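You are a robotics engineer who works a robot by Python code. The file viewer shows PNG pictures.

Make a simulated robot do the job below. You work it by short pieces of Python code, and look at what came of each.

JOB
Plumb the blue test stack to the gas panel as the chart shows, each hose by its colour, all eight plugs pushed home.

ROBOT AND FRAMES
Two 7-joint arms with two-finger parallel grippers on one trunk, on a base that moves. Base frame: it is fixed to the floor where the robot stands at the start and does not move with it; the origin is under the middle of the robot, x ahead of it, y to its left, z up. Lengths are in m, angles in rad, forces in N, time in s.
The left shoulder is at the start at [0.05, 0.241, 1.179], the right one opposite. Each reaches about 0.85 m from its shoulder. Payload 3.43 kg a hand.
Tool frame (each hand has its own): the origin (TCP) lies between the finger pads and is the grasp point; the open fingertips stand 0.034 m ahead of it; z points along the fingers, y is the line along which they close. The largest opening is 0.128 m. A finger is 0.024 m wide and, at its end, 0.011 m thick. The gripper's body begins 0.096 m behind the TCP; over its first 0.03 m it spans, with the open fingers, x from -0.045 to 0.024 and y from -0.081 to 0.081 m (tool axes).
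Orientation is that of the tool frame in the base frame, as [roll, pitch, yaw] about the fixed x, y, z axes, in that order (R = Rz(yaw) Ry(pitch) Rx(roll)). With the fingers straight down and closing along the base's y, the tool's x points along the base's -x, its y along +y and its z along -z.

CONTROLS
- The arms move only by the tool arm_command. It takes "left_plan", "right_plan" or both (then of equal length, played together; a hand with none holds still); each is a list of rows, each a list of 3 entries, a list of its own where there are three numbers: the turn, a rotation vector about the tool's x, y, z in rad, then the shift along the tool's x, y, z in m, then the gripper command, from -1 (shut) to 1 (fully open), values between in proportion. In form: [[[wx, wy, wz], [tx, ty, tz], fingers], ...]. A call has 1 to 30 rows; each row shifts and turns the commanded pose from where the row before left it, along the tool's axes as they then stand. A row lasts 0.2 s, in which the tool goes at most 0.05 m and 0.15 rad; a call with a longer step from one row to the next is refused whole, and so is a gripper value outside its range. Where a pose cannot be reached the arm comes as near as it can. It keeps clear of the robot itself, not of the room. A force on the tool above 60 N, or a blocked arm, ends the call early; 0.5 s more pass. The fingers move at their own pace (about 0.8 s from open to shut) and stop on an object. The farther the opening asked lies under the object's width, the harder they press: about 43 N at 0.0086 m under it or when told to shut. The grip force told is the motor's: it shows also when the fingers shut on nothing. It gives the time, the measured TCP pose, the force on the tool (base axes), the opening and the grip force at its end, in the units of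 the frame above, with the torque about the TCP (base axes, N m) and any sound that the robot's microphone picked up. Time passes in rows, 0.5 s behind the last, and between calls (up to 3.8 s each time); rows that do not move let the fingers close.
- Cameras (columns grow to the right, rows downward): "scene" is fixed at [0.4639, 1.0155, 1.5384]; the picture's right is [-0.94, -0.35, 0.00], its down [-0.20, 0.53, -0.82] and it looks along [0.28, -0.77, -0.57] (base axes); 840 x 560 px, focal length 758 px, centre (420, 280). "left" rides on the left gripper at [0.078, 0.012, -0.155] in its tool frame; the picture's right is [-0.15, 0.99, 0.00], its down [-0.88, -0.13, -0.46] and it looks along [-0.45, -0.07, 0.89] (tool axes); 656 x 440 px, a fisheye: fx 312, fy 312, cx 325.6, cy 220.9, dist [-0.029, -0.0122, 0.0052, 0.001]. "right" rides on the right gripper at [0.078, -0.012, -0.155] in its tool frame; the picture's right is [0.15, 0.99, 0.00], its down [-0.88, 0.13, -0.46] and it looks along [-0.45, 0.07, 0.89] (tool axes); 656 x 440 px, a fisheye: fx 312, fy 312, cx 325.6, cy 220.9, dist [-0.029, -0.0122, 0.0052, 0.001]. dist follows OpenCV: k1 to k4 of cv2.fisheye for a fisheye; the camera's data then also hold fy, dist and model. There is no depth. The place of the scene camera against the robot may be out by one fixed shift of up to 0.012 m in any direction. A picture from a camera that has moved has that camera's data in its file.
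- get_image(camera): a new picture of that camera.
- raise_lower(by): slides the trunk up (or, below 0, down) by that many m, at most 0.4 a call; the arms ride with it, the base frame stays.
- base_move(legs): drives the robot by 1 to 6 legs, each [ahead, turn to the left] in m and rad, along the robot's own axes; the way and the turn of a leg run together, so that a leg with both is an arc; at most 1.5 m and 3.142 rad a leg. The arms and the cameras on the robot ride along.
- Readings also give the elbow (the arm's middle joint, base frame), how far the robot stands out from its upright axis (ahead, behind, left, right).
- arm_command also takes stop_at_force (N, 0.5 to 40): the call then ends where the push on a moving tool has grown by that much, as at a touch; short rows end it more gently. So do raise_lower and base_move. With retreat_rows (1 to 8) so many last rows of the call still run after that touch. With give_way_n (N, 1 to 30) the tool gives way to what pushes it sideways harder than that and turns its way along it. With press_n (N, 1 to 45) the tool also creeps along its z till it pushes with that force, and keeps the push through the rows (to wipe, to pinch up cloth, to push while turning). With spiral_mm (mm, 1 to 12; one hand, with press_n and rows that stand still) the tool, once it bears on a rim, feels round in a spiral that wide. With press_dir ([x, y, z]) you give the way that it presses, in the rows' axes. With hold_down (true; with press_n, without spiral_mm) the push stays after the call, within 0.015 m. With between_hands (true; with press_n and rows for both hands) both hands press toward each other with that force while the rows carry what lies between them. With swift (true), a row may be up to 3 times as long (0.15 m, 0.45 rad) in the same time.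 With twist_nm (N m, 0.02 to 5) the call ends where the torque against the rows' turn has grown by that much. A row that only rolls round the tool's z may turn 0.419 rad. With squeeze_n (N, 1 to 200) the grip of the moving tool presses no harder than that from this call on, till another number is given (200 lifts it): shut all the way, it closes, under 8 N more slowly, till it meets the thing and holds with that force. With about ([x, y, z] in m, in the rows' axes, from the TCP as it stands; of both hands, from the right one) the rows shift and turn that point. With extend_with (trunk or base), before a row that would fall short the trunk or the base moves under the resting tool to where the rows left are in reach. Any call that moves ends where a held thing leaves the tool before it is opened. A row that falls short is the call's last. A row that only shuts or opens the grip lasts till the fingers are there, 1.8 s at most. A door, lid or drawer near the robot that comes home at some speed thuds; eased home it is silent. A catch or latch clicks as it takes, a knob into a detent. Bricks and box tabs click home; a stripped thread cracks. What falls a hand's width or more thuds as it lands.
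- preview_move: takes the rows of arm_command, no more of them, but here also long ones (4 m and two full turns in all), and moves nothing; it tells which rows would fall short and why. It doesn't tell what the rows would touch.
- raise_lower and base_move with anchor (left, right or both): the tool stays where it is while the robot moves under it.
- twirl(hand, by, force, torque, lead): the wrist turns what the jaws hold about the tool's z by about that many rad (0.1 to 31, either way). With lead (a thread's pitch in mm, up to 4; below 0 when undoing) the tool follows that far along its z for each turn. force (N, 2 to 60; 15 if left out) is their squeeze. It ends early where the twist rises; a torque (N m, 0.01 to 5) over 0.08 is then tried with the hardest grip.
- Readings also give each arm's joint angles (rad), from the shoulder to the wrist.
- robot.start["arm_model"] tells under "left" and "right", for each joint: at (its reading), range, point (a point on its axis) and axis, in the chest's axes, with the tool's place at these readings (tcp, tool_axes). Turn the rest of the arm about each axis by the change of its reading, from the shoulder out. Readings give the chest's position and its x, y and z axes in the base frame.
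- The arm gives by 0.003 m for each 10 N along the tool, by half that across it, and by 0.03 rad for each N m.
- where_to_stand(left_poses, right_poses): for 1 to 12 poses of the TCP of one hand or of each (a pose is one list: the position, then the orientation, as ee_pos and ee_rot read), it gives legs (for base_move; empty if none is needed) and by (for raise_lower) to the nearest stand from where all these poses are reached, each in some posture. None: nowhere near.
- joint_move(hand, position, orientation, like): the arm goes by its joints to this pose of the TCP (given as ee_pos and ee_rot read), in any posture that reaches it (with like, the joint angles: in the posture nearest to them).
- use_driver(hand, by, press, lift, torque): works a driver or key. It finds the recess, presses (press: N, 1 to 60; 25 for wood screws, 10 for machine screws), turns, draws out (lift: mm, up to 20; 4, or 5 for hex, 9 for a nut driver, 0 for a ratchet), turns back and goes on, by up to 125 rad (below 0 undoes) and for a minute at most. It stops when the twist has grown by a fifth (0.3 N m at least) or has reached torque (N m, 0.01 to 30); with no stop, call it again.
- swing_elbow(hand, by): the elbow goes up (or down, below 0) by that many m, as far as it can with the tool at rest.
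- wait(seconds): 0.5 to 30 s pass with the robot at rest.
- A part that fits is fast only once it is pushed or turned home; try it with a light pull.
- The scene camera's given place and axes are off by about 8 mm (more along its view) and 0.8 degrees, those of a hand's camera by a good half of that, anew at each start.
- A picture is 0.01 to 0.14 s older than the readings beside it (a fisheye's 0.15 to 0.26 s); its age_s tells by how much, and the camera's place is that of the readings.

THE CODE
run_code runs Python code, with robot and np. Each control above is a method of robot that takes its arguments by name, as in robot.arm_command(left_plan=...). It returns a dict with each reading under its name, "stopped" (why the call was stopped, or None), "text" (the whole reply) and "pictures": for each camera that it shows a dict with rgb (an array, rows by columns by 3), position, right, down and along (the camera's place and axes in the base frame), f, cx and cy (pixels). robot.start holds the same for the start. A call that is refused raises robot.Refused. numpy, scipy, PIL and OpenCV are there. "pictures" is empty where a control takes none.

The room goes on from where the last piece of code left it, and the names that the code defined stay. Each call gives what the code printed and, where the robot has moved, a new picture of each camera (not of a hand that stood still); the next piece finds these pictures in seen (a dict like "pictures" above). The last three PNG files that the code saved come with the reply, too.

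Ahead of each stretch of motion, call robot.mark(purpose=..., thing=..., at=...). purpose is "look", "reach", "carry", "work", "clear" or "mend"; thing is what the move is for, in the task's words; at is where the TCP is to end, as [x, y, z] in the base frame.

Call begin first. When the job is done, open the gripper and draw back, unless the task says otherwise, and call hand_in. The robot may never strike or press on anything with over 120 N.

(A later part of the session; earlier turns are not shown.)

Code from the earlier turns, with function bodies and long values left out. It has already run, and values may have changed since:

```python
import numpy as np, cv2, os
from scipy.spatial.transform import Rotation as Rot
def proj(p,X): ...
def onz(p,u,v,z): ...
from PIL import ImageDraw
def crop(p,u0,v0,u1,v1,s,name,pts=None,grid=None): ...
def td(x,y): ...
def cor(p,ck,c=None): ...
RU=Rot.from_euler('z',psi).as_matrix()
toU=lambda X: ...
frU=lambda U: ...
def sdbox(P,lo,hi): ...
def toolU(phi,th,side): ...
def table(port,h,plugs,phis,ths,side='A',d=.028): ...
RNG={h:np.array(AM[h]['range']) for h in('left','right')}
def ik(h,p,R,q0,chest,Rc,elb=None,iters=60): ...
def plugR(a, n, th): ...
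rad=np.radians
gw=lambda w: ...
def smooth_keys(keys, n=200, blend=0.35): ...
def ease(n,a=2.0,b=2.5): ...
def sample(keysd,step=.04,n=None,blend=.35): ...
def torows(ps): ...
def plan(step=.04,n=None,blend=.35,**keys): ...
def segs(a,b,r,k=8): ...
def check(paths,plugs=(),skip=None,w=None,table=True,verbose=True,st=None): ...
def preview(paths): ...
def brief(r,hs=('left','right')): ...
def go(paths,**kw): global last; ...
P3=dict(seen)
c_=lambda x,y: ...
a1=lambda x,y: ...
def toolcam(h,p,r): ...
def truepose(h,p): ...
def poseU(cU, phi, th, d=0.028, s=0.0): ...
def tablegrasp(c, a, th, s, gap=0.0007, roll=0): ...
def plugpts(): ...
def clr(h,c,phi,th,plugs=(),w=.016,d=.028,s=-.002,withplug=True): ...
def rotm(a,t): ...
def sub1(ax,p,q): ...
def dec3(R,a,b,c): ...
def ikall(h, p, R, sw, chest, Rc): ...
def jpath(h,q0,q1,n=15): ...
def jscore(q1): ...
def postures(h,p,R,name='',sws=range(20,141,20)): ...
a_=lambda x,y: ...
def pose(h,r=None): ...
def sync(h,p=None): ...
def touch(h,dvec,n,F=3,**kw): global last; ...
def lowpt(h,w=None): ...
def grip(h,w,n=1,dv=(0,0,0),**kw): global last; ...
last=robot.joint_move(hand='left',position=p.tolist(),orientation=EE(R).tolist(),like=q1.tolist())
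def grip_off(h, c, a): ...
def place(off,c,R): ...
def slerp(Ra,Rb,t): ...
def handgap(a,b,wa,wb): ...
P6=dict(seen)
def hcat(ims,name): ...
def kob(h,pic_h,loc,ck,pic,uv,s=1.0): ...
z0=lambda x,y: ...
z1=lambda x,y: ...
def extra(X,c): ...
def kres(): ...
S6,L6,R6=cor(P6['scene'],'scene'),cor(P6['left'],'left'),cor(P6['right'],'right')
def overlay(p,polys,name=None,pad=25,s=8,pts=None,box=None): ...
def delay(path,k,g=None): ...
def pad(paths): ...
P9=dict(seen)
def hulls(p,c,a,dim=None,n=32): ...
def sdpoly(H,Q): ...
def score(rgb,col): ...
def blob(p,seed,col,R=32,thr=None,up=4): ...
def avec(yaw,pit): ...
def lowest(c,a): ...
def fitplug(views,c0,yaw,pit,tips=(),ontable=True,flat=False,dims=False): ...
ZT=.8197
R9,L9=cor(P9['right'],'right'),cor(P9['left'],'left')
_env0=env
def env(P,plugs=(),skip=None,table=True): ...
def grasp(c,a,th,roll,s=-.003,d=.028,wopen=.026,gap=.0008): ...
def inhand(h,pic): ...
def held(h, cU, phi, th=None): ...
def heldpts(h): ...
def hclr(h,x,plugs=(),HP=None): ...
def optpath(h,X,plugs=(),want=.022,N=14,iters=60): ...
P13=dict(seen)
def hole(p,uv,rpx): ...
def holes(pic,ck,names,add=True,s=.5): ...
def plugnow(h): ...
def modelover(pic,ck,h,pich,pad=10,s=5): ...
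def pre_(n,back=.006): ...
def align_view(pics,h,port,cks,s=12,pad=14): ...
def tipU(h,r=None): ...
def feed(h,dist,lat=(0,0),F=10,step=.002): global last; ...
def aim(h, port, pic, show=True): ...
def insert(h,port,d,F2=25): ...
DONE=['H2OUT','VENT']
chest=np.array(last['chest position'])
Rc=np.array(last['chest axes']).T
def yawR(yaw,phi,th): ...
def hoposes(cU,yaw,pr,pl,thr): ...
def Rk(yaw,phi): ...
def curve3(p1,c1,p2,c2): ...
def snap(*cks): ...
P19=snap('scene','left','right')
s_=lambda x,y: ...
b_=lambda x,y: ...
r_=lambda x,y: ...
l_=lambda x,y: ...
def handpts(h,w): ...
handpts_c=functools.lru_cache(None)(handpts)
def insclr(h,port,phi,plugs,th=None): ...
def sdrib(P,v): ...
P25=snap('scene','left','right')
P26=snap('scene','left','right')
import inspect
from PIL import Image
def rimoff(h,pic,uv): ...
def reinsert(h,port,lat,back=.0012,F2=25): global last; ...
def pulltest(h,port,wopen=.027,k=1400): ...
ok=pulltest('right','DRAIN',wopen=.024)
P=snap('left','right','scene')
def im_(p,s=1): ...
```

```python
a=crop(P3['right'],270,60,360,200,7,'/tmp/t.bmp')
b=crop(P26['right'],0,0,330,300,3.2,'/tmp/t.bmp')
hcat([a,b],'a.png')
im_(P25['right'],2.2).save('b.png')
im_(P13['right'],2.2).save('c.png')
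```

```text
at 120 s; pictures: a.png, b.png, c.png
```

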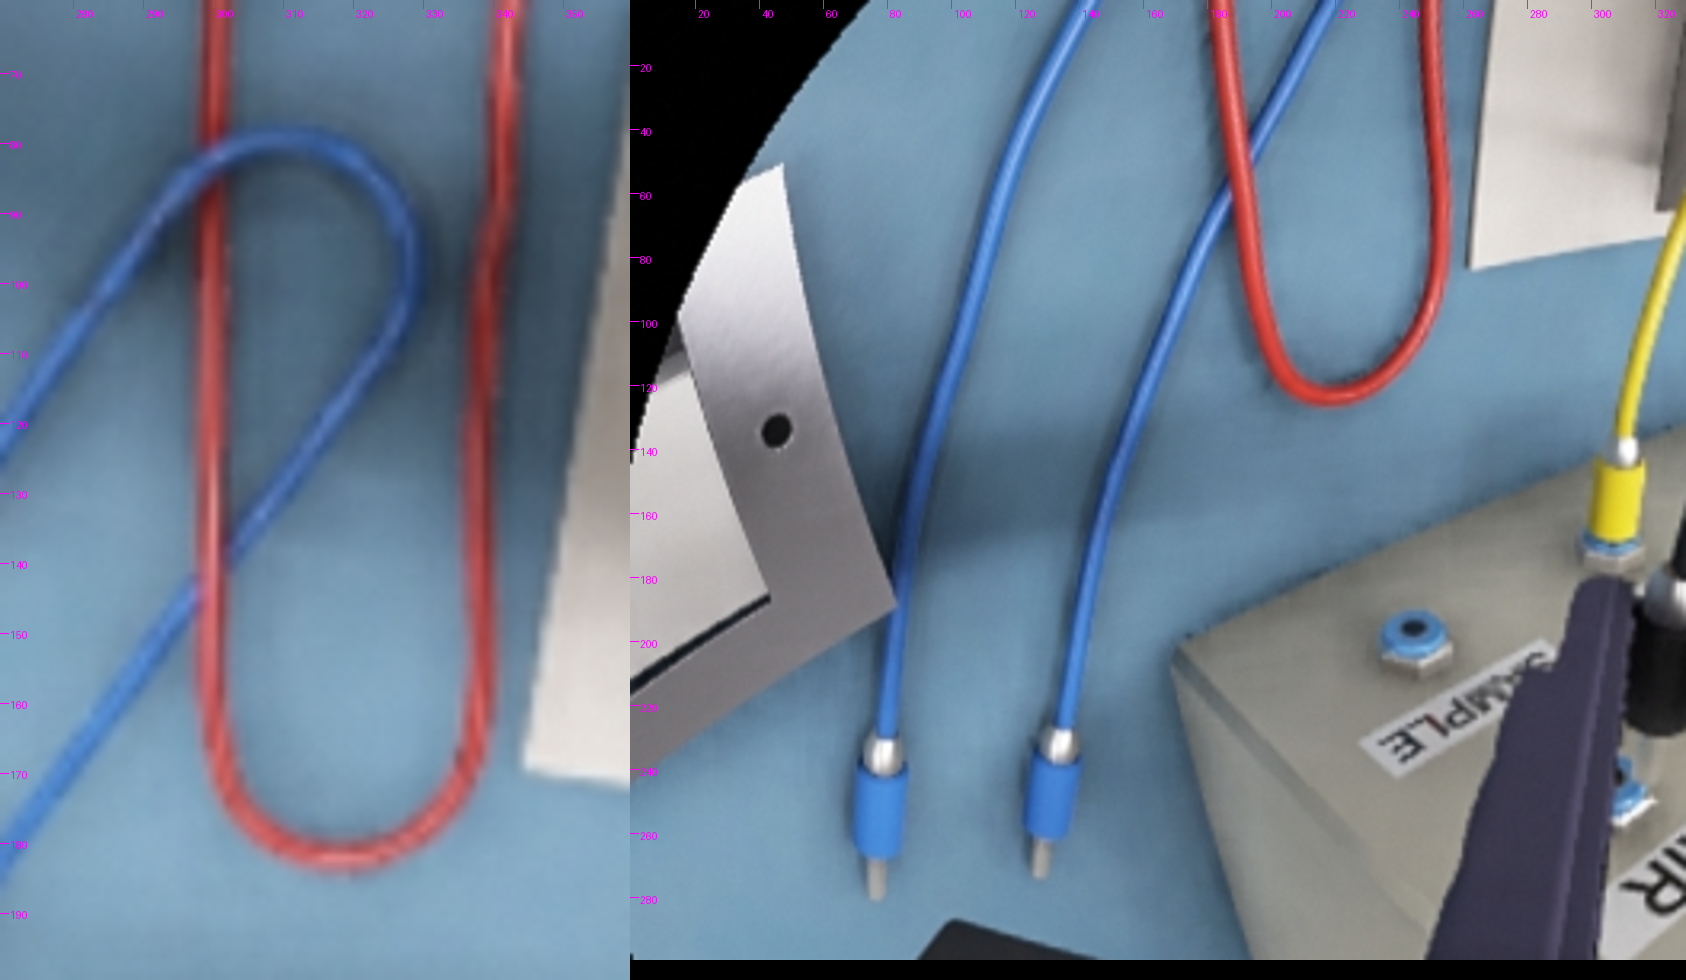

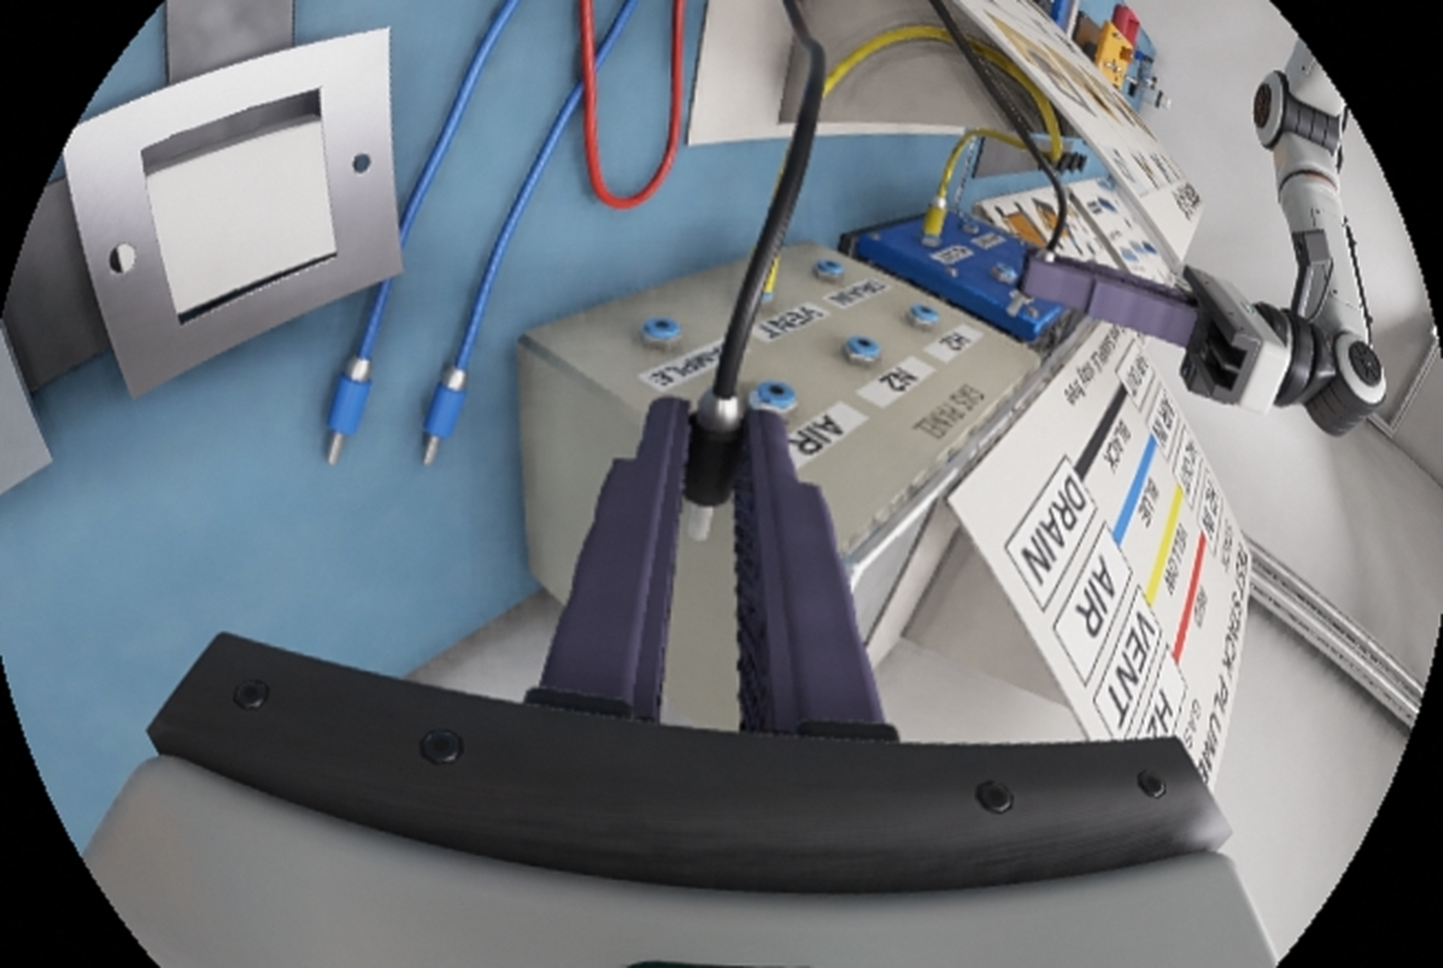

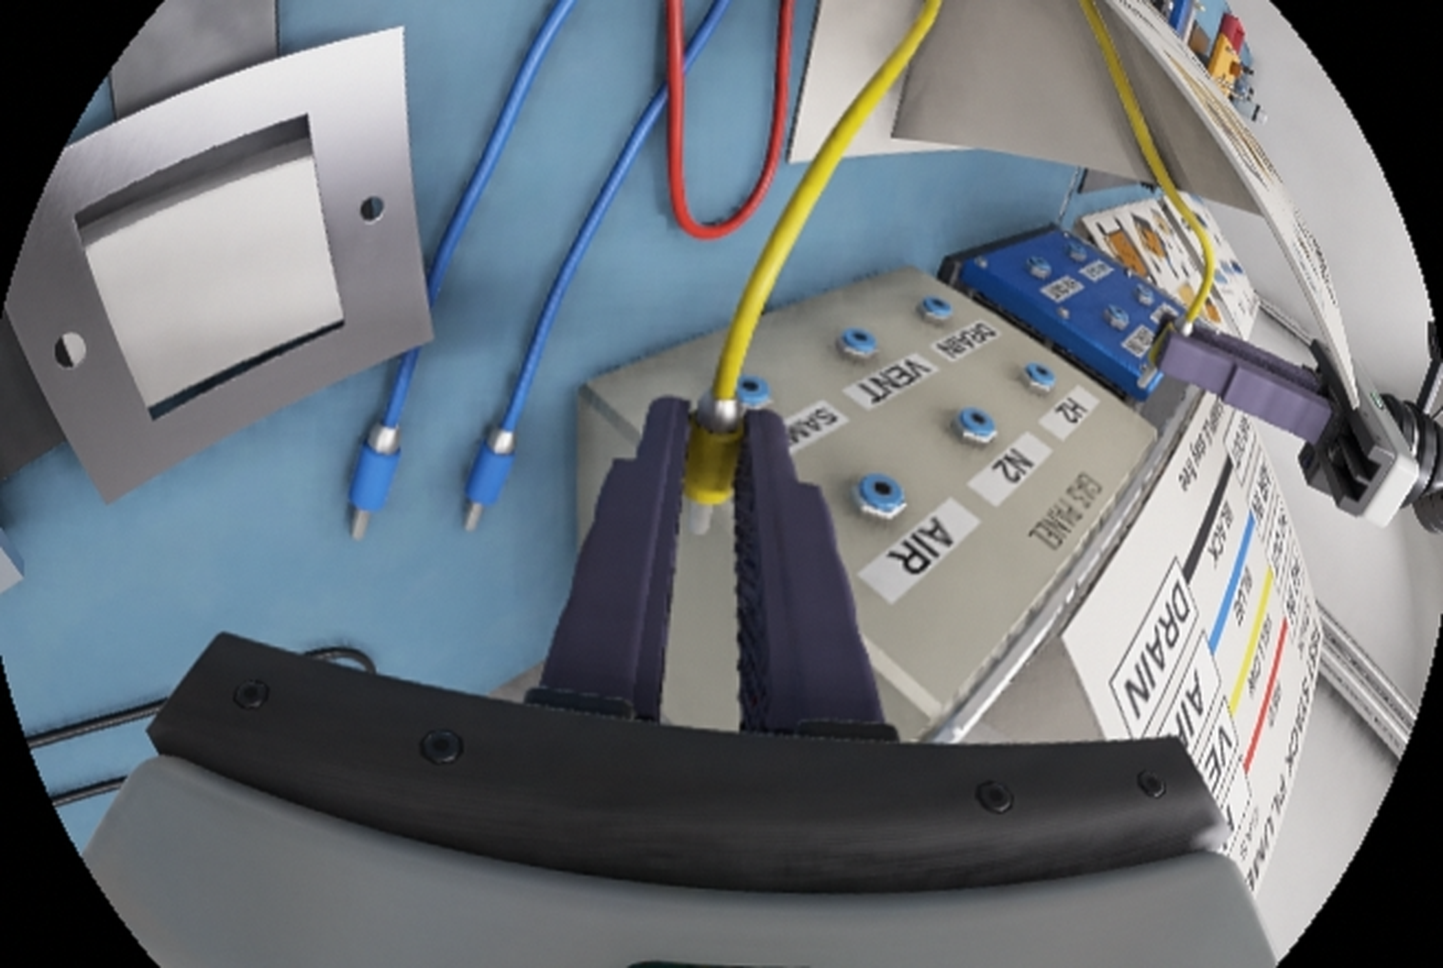

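```python
print(chest,Rc,RNG['left'],RNG['right'])
chest=np.array(last['chest position']);Rc=np.array(last['chest axes']).T
R3c=cor(P3['right'],'right');Sx=cor(P['scene'],'scene')
crop(P3['right'],285,0,365,60,12,'a.png')
crop(P['scene'],520,320,620,385,10,'b.png')
```

```text
[0.3311 0.2034 1.1806] [[ 0.9989 -0.0479  0.    ]
 [ 0.0479  0.9989  0.    ]
 [ 0.      0.      1.    ]] [[-1.1519  2.9671]
 [-0.4014  2.5656]
 [-2.5656  2.5656]
 [ 0.0349  2.5133]
 [-2.8623  2.8623]
 [-2.0071  2.0071]
 [-3.002   3.002 ]] [[-1.1519  2.9671]
 [-0.4014  2.5656]
 [-2.5656  2.5656]
 [ 0.0349  2.5133]
 [-2.8623  2.8623]
 [-2.0071  2.0071]
 [-3.002   3.002 ]]
at 120 s; pictures: a.png, b.png
```

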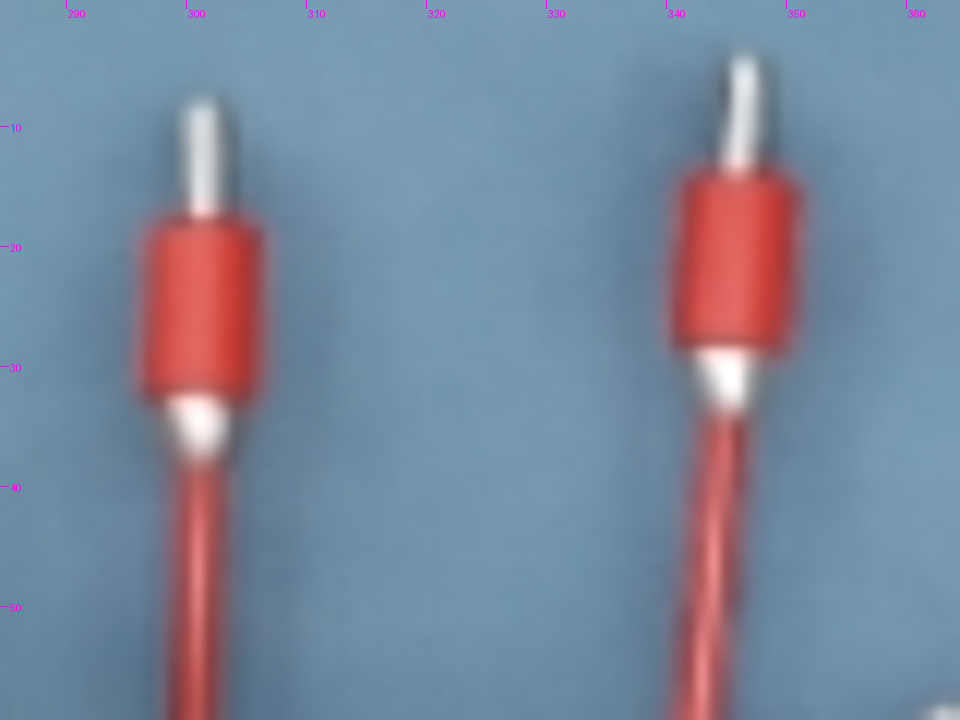

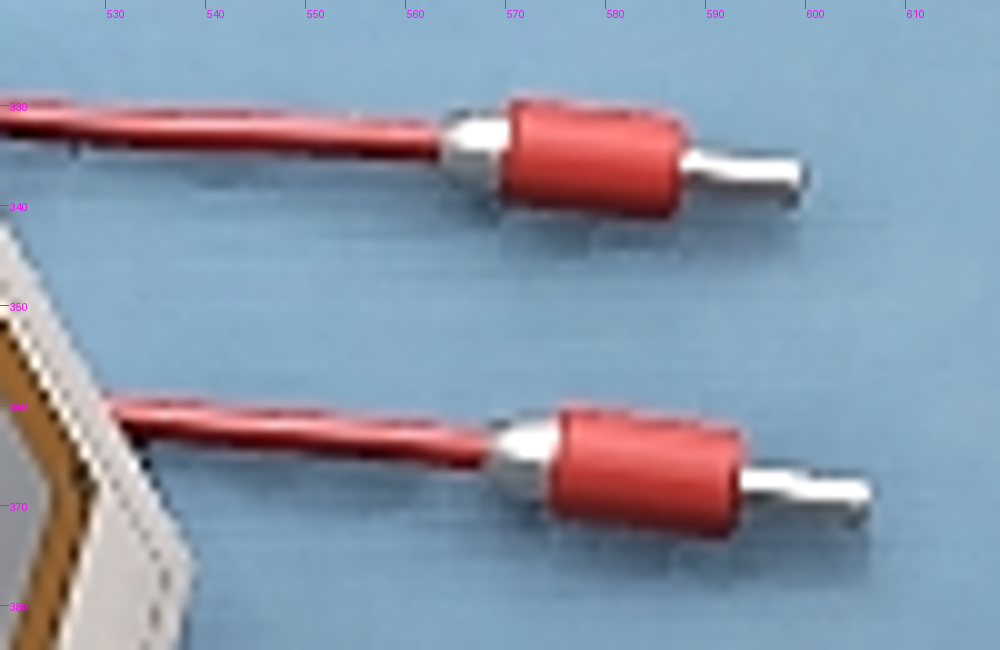

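```python
cR1,aR1,_=fitplug([(R3c,blob(R3c,(301,25),'red',R=14)),(Sx,blob(Sx,(579,335),'red',R=16))],[.554,.107,.8275],rad(188),0,tips=[(R3c,(301.3,7.8),None,.7),(Sx,(599.7,337.5),None,.7)],flat=True)
cR2,aR2,_=fitplug([(R3c,blob(R3c,(345.5,21),'red',R=14)),(Sx,blob(Sx,(584,366.5),'red',R=16))],[.535,.174,.8275],rad(188),0,tips=[(R3c,(346.5,4.2),None,.7),(Sx,(606.5,369.5),None,.7)],flat=True)
for th in(11,15):
  for roll in(0,):
    g=grasp(cR2,aR2,th,roll,wopen=.03)
    f,b=handpts_c('left',.03);D=env(toU(b@g[1].T+g[0]));print({k:round(v.min(),3) for k,v in D.items() if v.min()<.06}, 'min x',(b@g[1].T+g[0])[:,0].min())
    postures('left',*g,'red2 th %d'%th)
```

```text
c [0.5518 0.1066 0.8279] U [-0.3139 -0.1215  0.0089] yaw 190.5 pitch 0.1 dims [0.0125 0.0078 0.03  ] cost 6.7 sd [0.0005 0.0003 0.0003 0.0239 0.01  ]
c [0.532  0.1733 0.8281] U [-0.3295 -0.0537  0.0091] yaw 188.0 pitch 0.2 dims [0.0125 0.0078 0.03  ] cost 7.0 sd [0.0005 0.0003 0.0003 0.0232 0.0106]
{'card': np.float64(0.029)} min x 0.5117625359654208
-- red2 th 11
20 el [0.51 0.41 0.91] clr 0.031 
40 el [0.57 0.45 0.95] clr 0.008 
60 el [0.63 0.47 1.01] clr -0.009 [ 0.99  0.04 -1.46  1.91  1.23 -1.77 -1.24] | [ 0.99  0.04 -1.46  1.91 -1.91  1.77  1.9 ]
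80 el [0.67 0.47 1.09] clr -0.001 [ 1.28  0.04 -1.68  1.91  1.43 -1.49 -1.17] | [ 1.28  0.04 -1.68  1.91 -1.71  1.49  1.97]
100 el [0.68 0.45 1.17] clr 0.043 [ 1.55 -0.02 -1.89  1.91  1.63 -1.2  -1.16] | [ 1.55 -0.02 -1.89  1.91 -1.51  1.2   1.98]
120 el [0.67 0.42 1.25] clr 0.080 [ 1.81 -0.13 -2.08  1.91  1.85 -0.91 -1.22] | [ 1.81 -0.13 -2.08  1.91 -1.29  0.91  1.92]
140 el [0.64 0.37 1.32] clr 0.084 [ 2.04 -0.29 -2.24  1.91  2.18 -0.65 -1.39] | [ 2.04 -0.29 -2.24  1.91 -0.96  0.65  1.75]
{'card': np.float64(0.02)} min x 0.5210209288003032
-- red2 th 15
20 el [0.51 0.41 0.91] clr 0.033 
40 el [0.58 0.45 0.95] clr 0.007 
60 el [0.63 0.48 1.01] clr -0.008 [ 0.99  0.06 -1.43  1.87  1.3  -1.75 -1.29] | [ 0.99  0.06 -1.43  1.87 -1.84  1.75  1.85]
80 el [0.66 0.48 1.09] clr -0.001 [ 1.27  0.06 -1.66  1.87  1.5  -1.47 -1.24] | [ 1.27  0.06 -1.66  1.87 -1.64  1.47  1.9 ]
100 el [0.68 0.46 1.17] clr 0.039 [ 1.54  0.01 -1.89  1.87  1.71 -1.18 -1.26] | [ 1.54  0.01 -1.89  1.87 -1.43  1.18  1.89]
120 el [0.67 0.43 1.25] clr 0.065 [ 1.79 -0.11 -2.09  1.87  1.96 -0.91 -1.34] | [ 1.79 -0.11 -2.09  1.87 -1.19  0.91  1.8 ]
140 el [0.64 0.38 1.31] clr 0.067 [ 2.02 -0.26 -2.26  1.87  2.31 -0.67 -1.55] | [ 2.02 -0.26 -2.26  1.87 -0.83  0.67  1.59]
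at 120 s; pictures: none, as the robot has not moved
```

```python
from scipy.spatial import cKDTree
from scipy.interpolate import splprep,splev
def skew(v):
    v=np.atleast_2d(v);S=np.zeros((len(v),3,3));S[:,0,1]=-v[:,2];S[:,0,2]=v[:,1];S[:,1,0]=v[:,2];S[:,1,2]=-v[:,0];S[:,2,0]=-v[:,1];S[:,2,1]=v[:,0];return S
class Rod:
    # U frame. nodes: tip, ball end, tube..., ball end, tip
    def __init__(s,pts,n=26,EI=1e-3,mp=.1,wl=.2):
        pts=np.array(pts,float);a0=pts[1]-pts[0];a0/=np.linalg.norm(a0);a1=pts[-2]-pts[-1];a1/=np.linalg.norm(a1)
        q=np.vstack([pts[0]+a0*.02,pts[1:-1],pts[-1]+a1*.02]);tck,_=splprep(q.T,s=0,k=2);c=np.array(splev(np.linspace(0,1,800),tck)).T
        L=np.r_[0,np.cumsum(np.linalg.norm(np.diff(c,axis=0),axis=1))];c=np.stack([np.interp(np.linspace(0,L[-1],n+1),L,c[:,i]) for i in range(3)],1)
        X=np.vstack([pts[0]-a0*.03,c,pts[-1]-a1*.03]);s.L=L[-1];T=np.diff(X,axis=0);s.l=np.linalg.norm(T,axis=1);T/=s.l[:,None]
        Y=np.cross([0,0,1],T);Y/=np.linalg.norm(Y,axis=1)[:,None];s.R=np.stack([T,Y,np.cross(T,Y)],2);s.x0=X[0].copy();s.Q0=np.einsum('nji,njk->nik',s.R[:-1],s.R[1:])
        s.k=EI/(L[-1]/n)*np.array([.8,1,1]);s.m=len(T);s.nd=3+3*s.m
        seg=[];fr=[];rr=[];ww=[]
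        for i in range(s.m):
            if i in(0,s.m-1):
                for d,r in((.002,.003),(.008,.003),(.014,.003),(.022,.0078),(.026,.0078),(.03,.0078),(.034,.0078),(.038,.0078),(.044,.006),(.048,.004)):
                    seg.append(i);fr.append(d/.05 if i==0 else 1-d/.05);rr.append(r);ww.append(mp/10)
            else:
                for f in np.arange(.5,7)/7: seg.append(i);fr.append(f);rr.append(.003);ww.append(wl*s.l[i]/7)
        s.seg,s.fr,s.r,s.w=map(np.array,(seg,fr,rr,ww));s.A=(np.arange(s.m)[None]<s.seg[:,None])+(np.arange(s.m)[None]==s.seg[:,None])*s.fr[:,None];s.hold={}
    def P(s): return s.x0+s.A@(s.R[:,:,0]*s.l[:,None])
    def nodes(s): return s.x0+np.vstack([[0,0,0],np.cumsum(s.R[:,:,0]*s.l[:,None],0)])
    def J(s,A=None):
        A=s.A if A is None else A;S=-skew(s.R[:,:,0]*s.l[:,None]);J=np.zeros((len(A),3,s.nd));J[:,:,:3]=np.eye(3)
        J[:,:,3:]=(A[:,:,None,None]*S[None]).transpose(0,2,1,3).reshape(len(A),3,-1);return J
    def plug(s,e):
        N=s.nodes();a=-s.R[0,:,0] if e==0 else s.R[-1,:,0];return (N[0] if e==0 else N[-1])-a*.03,a
def envd(P,plugs):
    D=env(P,plugs);D.pop('ports');D['chest']=sdbox(P,[-.6,-.2,.11],[-.385,.2,.55]);return np.min(list(D.values()),0)
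def simstep(rods,mu=.6,plugs=(),its=4,kc=300.):
    off=np.r_[0,np.cumsum([r.nd for r in rods])];n=off[-1];P0=np.vstack([r.P() for r in rods]);rr=np.concatenate([r.r for r in rods]);ww=np.concatenate([r.w for r in rods]);own=np.concatenate([np.full(len(r.r),i) for i,r in enumerate(rods)])
    for it in range(its):
        P=np.vstack([r.P() for r in rods]);J=np.zeros((len(P),3,n));k=0;H=np.zeros((n,n));g=np.zeros(n)
        for i,r in enumerate(rods):
            J[k:k+len(r.r),:,off[i]:off[i+1]]=r.J();k+=len(r.r);o=off[i]+3
            e=Rot.from_matrix(np.einsum('nji,nkj,nkl->nil',r.Q0,r.R[:-1],r.R[1:])).as_rotvec()
            for j in range(r.m-1):
                Rj=r.R[j+1];K=Rj@np.diag(r.k)@Rj.T;t=Rj@(r.k*e[j]);a,b=slice(o+3*j,o+3*j+3),slice(o+3*j+3,o+3*j+6)
                g[b]+=t;g[a]-=t;H[a,a]+=K;H[b,b]+=K;H[a,b]-=K;H[b,a]-=K
            for j,(f,p,Rh) in r.hold.items():
                A=((np.arange(r.m)<j)+(np.arange(r.m)==j)*f)[None];Jh=r.J(A)[0];x=r.x0+(A@(r.R[:,:,0]*r.l[:,None]))[0];sl=slice(off[i],off[i+1])
                H[sl,sl]+=3e3*Jh.T@Jh;g[sl]+=3e3*Jh.T@(x-p);a=slice(o+3*j,o+3*j+3);H[a,a]+=5*np.eye(3);g[a]+=5*Rot.from_matrix(r.R[j]@Rh.T).as_rotvec()
            H[o:off[i+1],o:off[i+1]]+=np.eye(3*r.m)*3e-3
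        g+=J[:,2].T@ww;Jf=J.reshape(-1,n);cv=.02;H+=cv*Jf.T@Jf;g+=cv*Jf.T@(P-P0).ravel()
        d=envd(P,plugs);ii=np.where(d-rr<.0004)[0];Js=[];Ns=[];Ds=[];Vs=[]
        if len(ii):
            G=np.stack([envd(P[ii]+e_*1e-5,plugs)-d[ii] for e_ in np.eye(3)],1);G/=np.linalg.norm(G,axis=1)[:,None]+1e-12;Js.append(J[ii]);Ns.append(G);Ds.append(d[ii]-rr[ii]);Vs.append((P-P0)[ii])
        if len(rods)>1:
            pr=cKDTree(P).query_pairs(.0165,output_type='ndarray');pr=pr[own[pr[:,0]]!=own[pr[:,1]]];dv=P[pr[:,0]]-P[pr[:,1]];dd=np.linalg.norm(dv,axis=1);m=dd-rr[pr].sum(1)<.0004;pr=pr[m]
            if len(pr): Js.append(J[pr[:,0]]-J[pr[:,1]]);Ns.append(dv[m]/dd[m,None]);Ds.append(dd[m]-rr[pr].sum(1));Vs.append((P-P0)[pr[:,0]]-(P-P0)[pr[:,1]])
        if Js:
            Jc,N,D,V=map(np.concatenate,(Js,Ns,Ds,Vs));x=np.clip(.0004-D,0,None);fn=kc*x*x/.004;kn=2*kc*x/.004;Jn=np.einsum('ci,cin->cn',N,Jc);H+=(Jn.T*kn)@Jn;g-=Jn.T@fn
            Vt=V-N*(V*N).sum(1)[:,None];c=mu*np.minimum(fn,.3)/np.maximum(np.linalg.norm(Vt,axis=1),5e-5);Jt=(Jc-N[:,:,None]*Jn[:,None]).reshape(-1,n);cc=np.repeat(c,3);H+=(Jt.T*cc)@Jt;g+=Jt.T@(cc*Vt.ravel())
        dq=-np.linalg.solve(H,g);mx=np.abs(Jf@dq).max();dq*=min(1,.0012/mx)
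        for i,r in enumerate(rods):
            r.x0=r.x0+dq[off[i]:off[i]+3];r.R=Rot.from_rotvec(dq[off[i]+3:off[i+1]].reshape(-1,3)).as_matrix()@r.R
def trace(p,uvs): return np.array([toU(onz(p,u,v,ZT+.004))*[1,1,0]+[0,0,.008] for u,v in uvs])
k=2.2
tb=trace(R3c,[(x/k,y/k) for x,y in[(545,478),(580,425),(625,368),(661,316),(700,263),(721,232),(719,197),(690,176),(661,180),(630,212),(590,277),(545,360),(512,408),(490,442)]])
tr=trace(R3c,[(x/k,y/k) for x,y in[(762,47),(757,110),(750,200),(745,290),(743,355),(731,388),(700,401),(670,388),(661,355),(661,270),(661,180),(662,110),(663,55)]])
print(tb.round(3),tr.round(3))
for t in(tb,tr): print(Rod(t).L)
```

```text
[[ 0.033 -0.184  0.008]
 [-0.019 -0.156  0.008]
 [-0.072 -0.123  0.008]
 [-0.117 -0.099  0.008]
 [-0.161 -0.075  0.008]
 [-0.187 -0.063  0.008]
 [-0.213 -0.068  0.008]
 [-0.226 -0.091  0.008]
 [-0.221 -0.111  0.008]
 [-0.194 -0.131  0.008]
 [-0.141 -0.156  0.008]
 [-0.071 -0.188  0.008]
 [-0.027 -0.214  0.008]
 [ 0.005 -0.233  0.008]] [[-0.333 -0.053  0.008]
 [-0.283 -0.05   0.008]
 [-0.214 -0.045  0.008]
 [-0.145 -0.039  0.008]
 [-0.094 -0.033  0.008]
 [-0.066 -0.039  0.008]
 [-0.052 -0.061  0.008]
 [-0.06  -0.086  0.008]
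 [-0.086 -0.096  0.008]
 [-0.152 -0.103  0.008]
 [-0.221 -0.111  0.008]
 [-0.274 -0.117  0.008]
 [-0.317 -0.122  0.008]]
0.5457855029912513
0.5443607220026534
at 120 s; pictures: none, as the robot has not moved
```

```python
import time,copy
def carry(rods,i,j,f,keys,ds=.004,mu=.6,plugs=(),cb=None,settle=25):
    r=rods[i];N=r.nodes();p0=N[j]+(N[j+1]-N[j])*f;Rr0=r.R[j].copy();Dr=np.eye(3)
    for p1,D1 in keys:   # p1: place, D1: turn from the start
        p1=np.array(p1,float);w=Rot.from_matrix(D1@Dr.T).as_rotvec();n=int(max(np.linalg.norm(p1-p0)/ds,np.linalg.norm(w)/.03))+1
        for t in np.linspace(0,1,n+1)[1:]:
            r.hold={j:(f,p0+(p1-p0)*t,Rot.from_rotvec(w*t).as_matrix()@Dr@Rr0)};simstep(rods,mu,plugs)
            if cb: cb(rods)
        p0,Dr=p1,D1
    for _ in range(settle): simstep(rods,mu,plugs)
yp=toU(onz(L9,(1252-852)/1.3,186/1.3,ZT+.012));print(yp)
out=[];t0=time.time()
for EI,mp in((.5e-3,.1),(1e-3,.1),(2e-3,.1),(1e-3,.04)):
    Z=rotm([0,0,1],rad(40));t=(tb-tb[-1])@Z.T+[.09,-.17,.008];t=t*[1,1,1]
    t=(tb-tb[0])@rotm([0,0,1],rad(30)).T+[.09,-.155,.008];t[:,1]=-.155+(t[:,1]+.155)
    r=Rod(t,EI=EI,mp=mp);_e=envd
    envd=lambda P,pl:P[:,2]
    a=r.plug(0)[1];D=rotm([1,0,0],rad(55))@rotm([0,0,1],-np.arctan2(a[1],a[0]))
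    carry([r],0,1,.9,[([-.028,-.235,.30],D)],ds=.005);envd=_e
    out.append(r.nodes());print(EI,mp,r.plug(1),time.time()-t0)
im=im_(P6['scene'],2);d=ImageDraw.Draw(im)
for N,c in zip(out,['red','green','blue','magenta']):
    uv=np.array([proj(S6,frU(x)) for x in N])*2+.5;d.line([tuple(x) for x in uv],fill=c)
im.crop((640,100,1200,620)).resize((1120,1040)).save('a.png')
```

```text
[ 0.0794 -0.2116  0.0127]
0.0005 0.1 (array([ 0.0911, -0.2118,  0.009 ]), array([ 0.9652,  0.1381, -0.2222])) 1.2802696228027344
0.001 0.1 (array([ 0.0903, -0.213 ,  0.0122]), array([ 0.9296,  0.1193, -0.3487])) 2.5059399604797363
0.002 0.1 (array([ 0.0299, -0.2231,  0.0184]), array([ 0.8217,  0.0924, -0.5624])) 3.4014790058135986
0.001 0.04 (array([ 0.0644, -0.2182,  0.0155]), array([ 0.886 ,  0.109 , -0.4507])) 4.288393974304199
at 120 s; pictures: a.png
```

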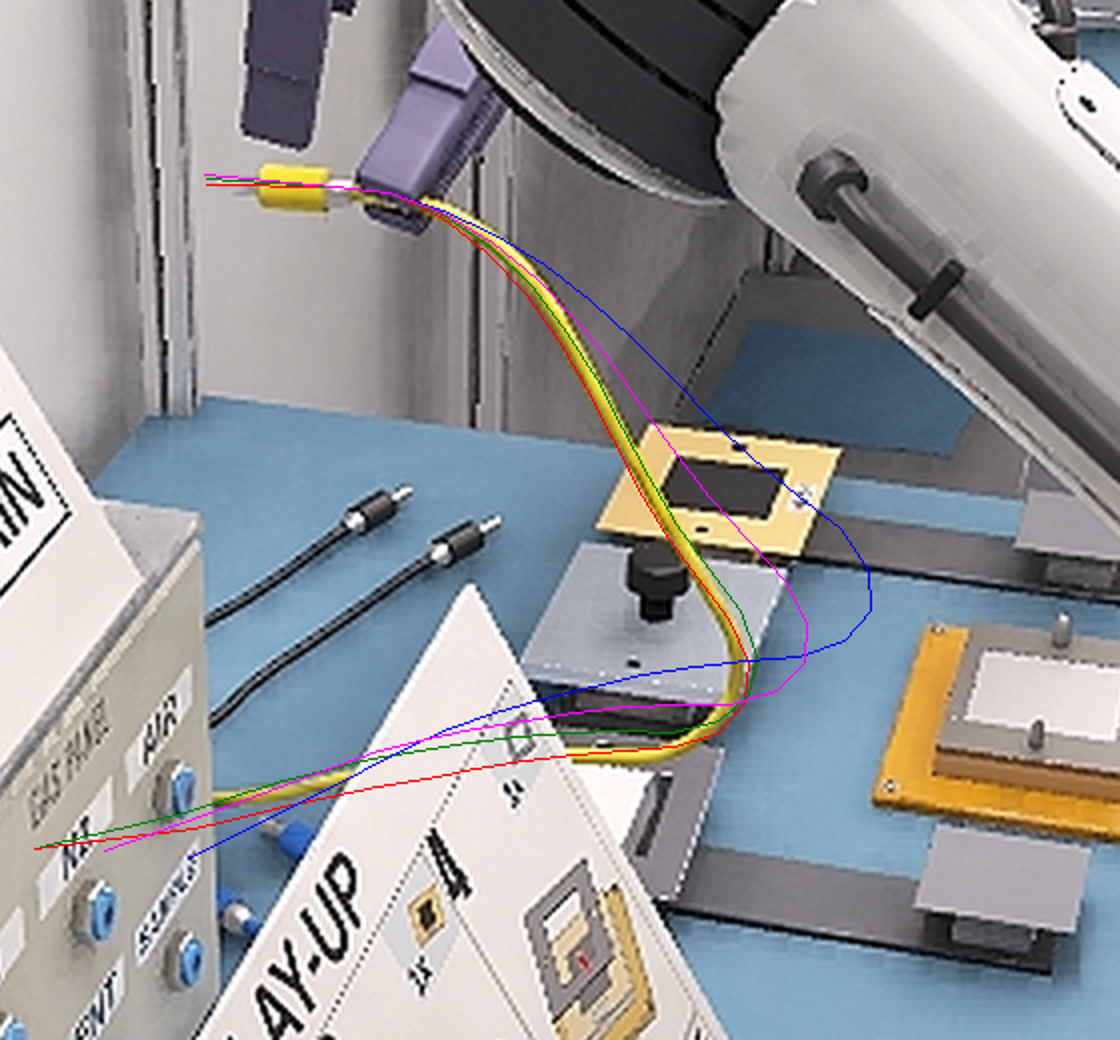

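```python
def draw(frames,name=None,cols=('red','blue'),box=(-.42,.15,-.35,.42),sc=1100,H=.62):
    u0,u1,v0,v1=box;W1=int((v1-v0)*sc);W2=int((u1-u0)*sc);im=Image.new('RGB',(W1+W2,int(max(u1-u0,H)*sc)),'white');d=ImageDraw.Draw(im)
    top=lambda p:((v1-p[1])*sc,(u1-p[0])*sc);side=lambda p:(W1+(u1-p[0])*sc,(H-.01-p[2])*sc)
    for a,b in(((.012,-.134),(.15,.417)),((-.271,-.021),(-.119,.402)),((-.16,-.35),(-.05,-.21))): d.rectangle([top((b[0],b[1])),top((a[0],a[1]))],outline='gray')
    for v in(.065,.316): d.line([top((-.27,v)),top((-.11,v))],fill='gray')
    d.line([side((.15,0,.214)),side((.012,0,.214)),side((.012,0,0)),side((-.4,0,0))],fill='gray');d.line([side((-.271,0,0)),side((-.119,0,.265))],fill='gray')
    for k,fr in enumerate(frames):
        for N,c in zip(fr,cols):
            for f in(top,side):
                d.line([f(p) for p in N],fill=c,width=3 if k==len(frames)-1 else 1);d.line([f(N[0]),f(N[1])],fill='black',width=2);d.line([f(N[-1]),f(N[-2])],fill='green',width=2)
    if name: im.save(name)
    return im
def run(i,j,f,keys,mu=.6,EI=.7e-3,mp=.1,every=25):
    rods=[Rod(tr,EI=EI,mp=mp),Rod(tb,EI=EI,mp=mp)]
    # weave: red over blue at C1, under it at C2
    for r,cs in zip(rods,(((-.116,-.099,.004),(-.221,-.111,-.004)),((-.116,-.099,-.004),(-.221,-.111,.004)))):
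        N=r.nodes()
        for u,v,dz in cs: N[:,2]+=dz*np.exp(-((N[:,0]-u)**2+(N[:,1]-v)**2)/.025**2)
        T=np.diff(N,axis=0);T/=np.linalg.norm(T,axis=1)[:,None];Y=np.cross([0,0,1],T);Y/=np.linalg.norm(Y,axis=1)[:,None];r.R=np.stack([T,Y,np.cross(T,Y)],2)
    for _ in range(10): simstep(rods,mu)
    fr=[];cnt=[0];mx=[0]
    def cb(rs):
        mx[0]=max(mx[0],rs[1-i].nodes()[:,2].max())
        if cnt[0]%every==0: fr.append([r.nodes() for r in rs])
        cnt[0]+=1
    carry(rods,i,j,f,keys,ds=.003,mu=mu,cb=cb,settle=80);fr.append([r.nodes() for r in rods])
    print('other hose lifted to %.3f'%mx[0],'free plug',[x.round(3) for x in rods[i].plug(1 if j<5 else 0)],'other plugs',rods[1-i].plug(0)[0].round(3),rods[1-i].plug(1)[0].round(3))
    return rods,fr
Zr=lambda a:rotm([0,0,1],rad(a));Xr=lambda a:rotm([1,0,0],rad(-a))
kH=[([-.30,-.065,.10],Zr(0)),([-.22,-.09,.25],Zr(0)),([-.13,-.12,.40],Zr(20)),([-.10,-.14,.50],Zr(80)),([-.10,-.15,.56],Xr(50)@Zr(175))]
t0=time.time();rods,fr=run(0,0,.6,kH);draw(fr,'a.png',box=(-.42,.15,-.35,.15));print(time.time()-t0)
rods,fr=run(0,0,.6,kH,mu=1.);draw(fr,'b.png',box=(-.42,.15,-.35,.15))
```

```text
other hose lifted to 0.105 free plug [array([-0.178, -0.138,  0.059]), array([ 0.065,  0.047, -0.997])] other plugs [ 0.03  -0.183  0.008] [ 0.007 -0.233  0.008]
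23.107712745666504
other hose lifted to 0.130 free plug [array([-0.178, -0.138,  0.059]), array([ 0.065,  0.047, -0.997])] other plugs [ 0.031 -0.183  0.008] [ 0.006 -0.233  0.008]
at 120 s; pictures: a.png, b.png
```

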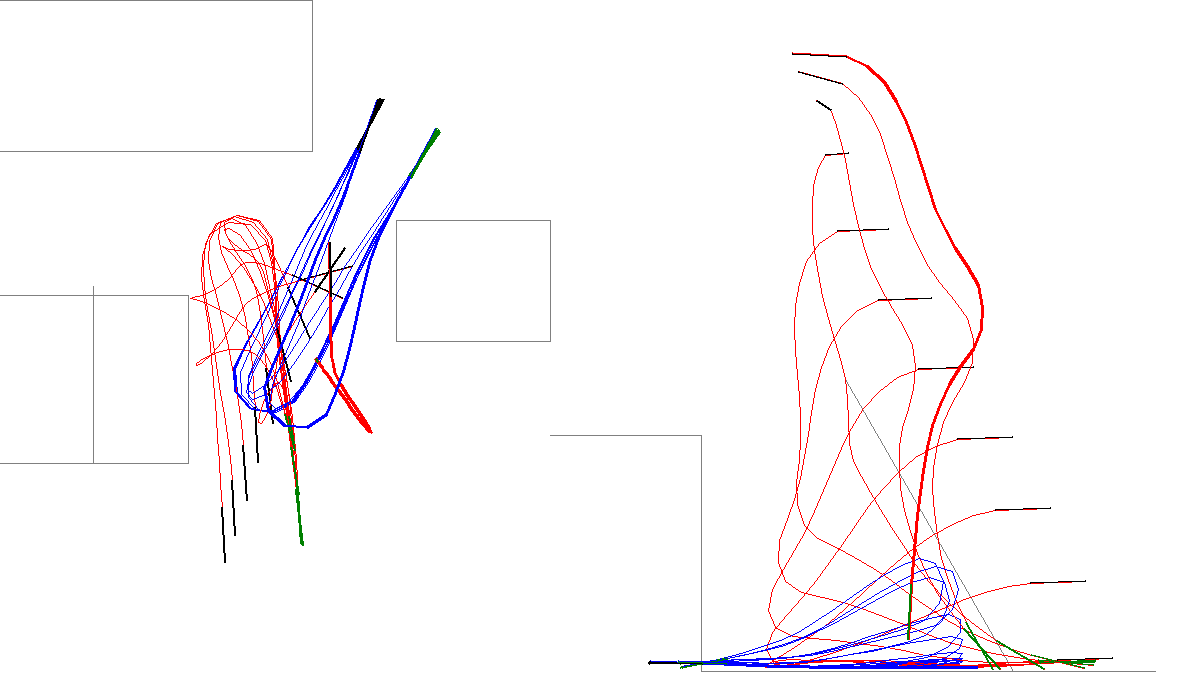

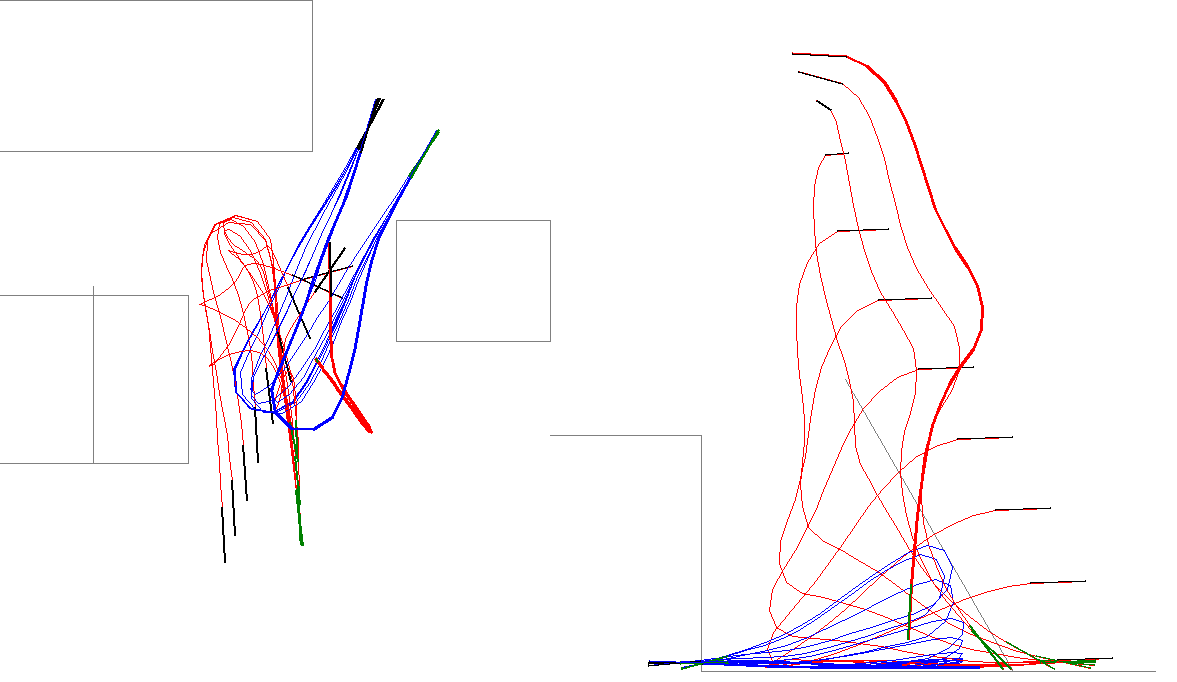

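```python
opts={'early':[([-.30,-.07,.10],Zr(0)),([-.2,-.12,.24],Zr(60)),([-.08,-.16,.34],Zr(140)),([.02,-.17,.42],Xr(40)@Zr(175)),([-.02,-.17,.55],Xr(55)@Zr(175))],
 'late':[([-.30,-.07,.10],Zr(0)),([-.2,-.11,.25],Zr(0)),([-.08,-.14,.36],Zr(0)),([-.0,-.16,.46],Zr(30)),([-.02,-.17,.58],Xr(55)@Zr(175))],
 'up':[([-.32,-.06,.10],Zr(0)),([-.29,-.09,.3],Zr(0)),([-.27,-.11,.5],Zr(0)),([-.2,-.13,.58],Zr(60)),([-.1,-.15,.62],Xr(55)@Zr(175))]}
ims=[]
for k_,ks in opts.items():
    print(k_);rods,fr=run(0,0,.6,ks,mu=.8);ims.append(draw(fr,box=(-.42,.15,-.3,.05),sc=800,H=.66))
hcat(ims,'a.png')
```

```text
early
other hose lifted to 0.132 free plug [array([-0.097, -0.16 ,  0.049]), array([ 0.068,  0.042, -0.997])] other plugs [ 0.031 -0.183  0.008] [ 0.006 -0.232  0.008]
late
other hose lifted to 0.099 free plug [array([-0.097, -0.16 ,  0.079]), array([ 0.068,  0.042, -0.997])] other plugs [ 0.033 -0.184  0.008] [ 0.008 -0.234  0.008]
up
other hose lifted to 0.156 free plug [array([-0.177, -0.14 ,  0.119]), array([ 0.068,  0.043, -0.997])] other plugs [ 0.031 -0.182  0.008] [ 0.006 -0.229  0.008]
at 120 s; pictures: none, as the robot has not moved
```

View a.png

```text
The path a.png is not an absolute path, it should start with `/`. Maybe you meant /a.png?
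```

```python
hcat(ims,'sims.png')
```

```text
at 120 s; pictures: none, as the robot has not moved
```

```python
o=Image.new('RGB',(ims[0].width*2,ims[0].height*2),'white')
for i,m in enumerate(ims): o.paste(m,((i%2)*m.width,(i//2)*m.height))
o.save('a.png');print(o.size)
```

```text
(1470, 1056)
at 120 s; pictures: a.png
```

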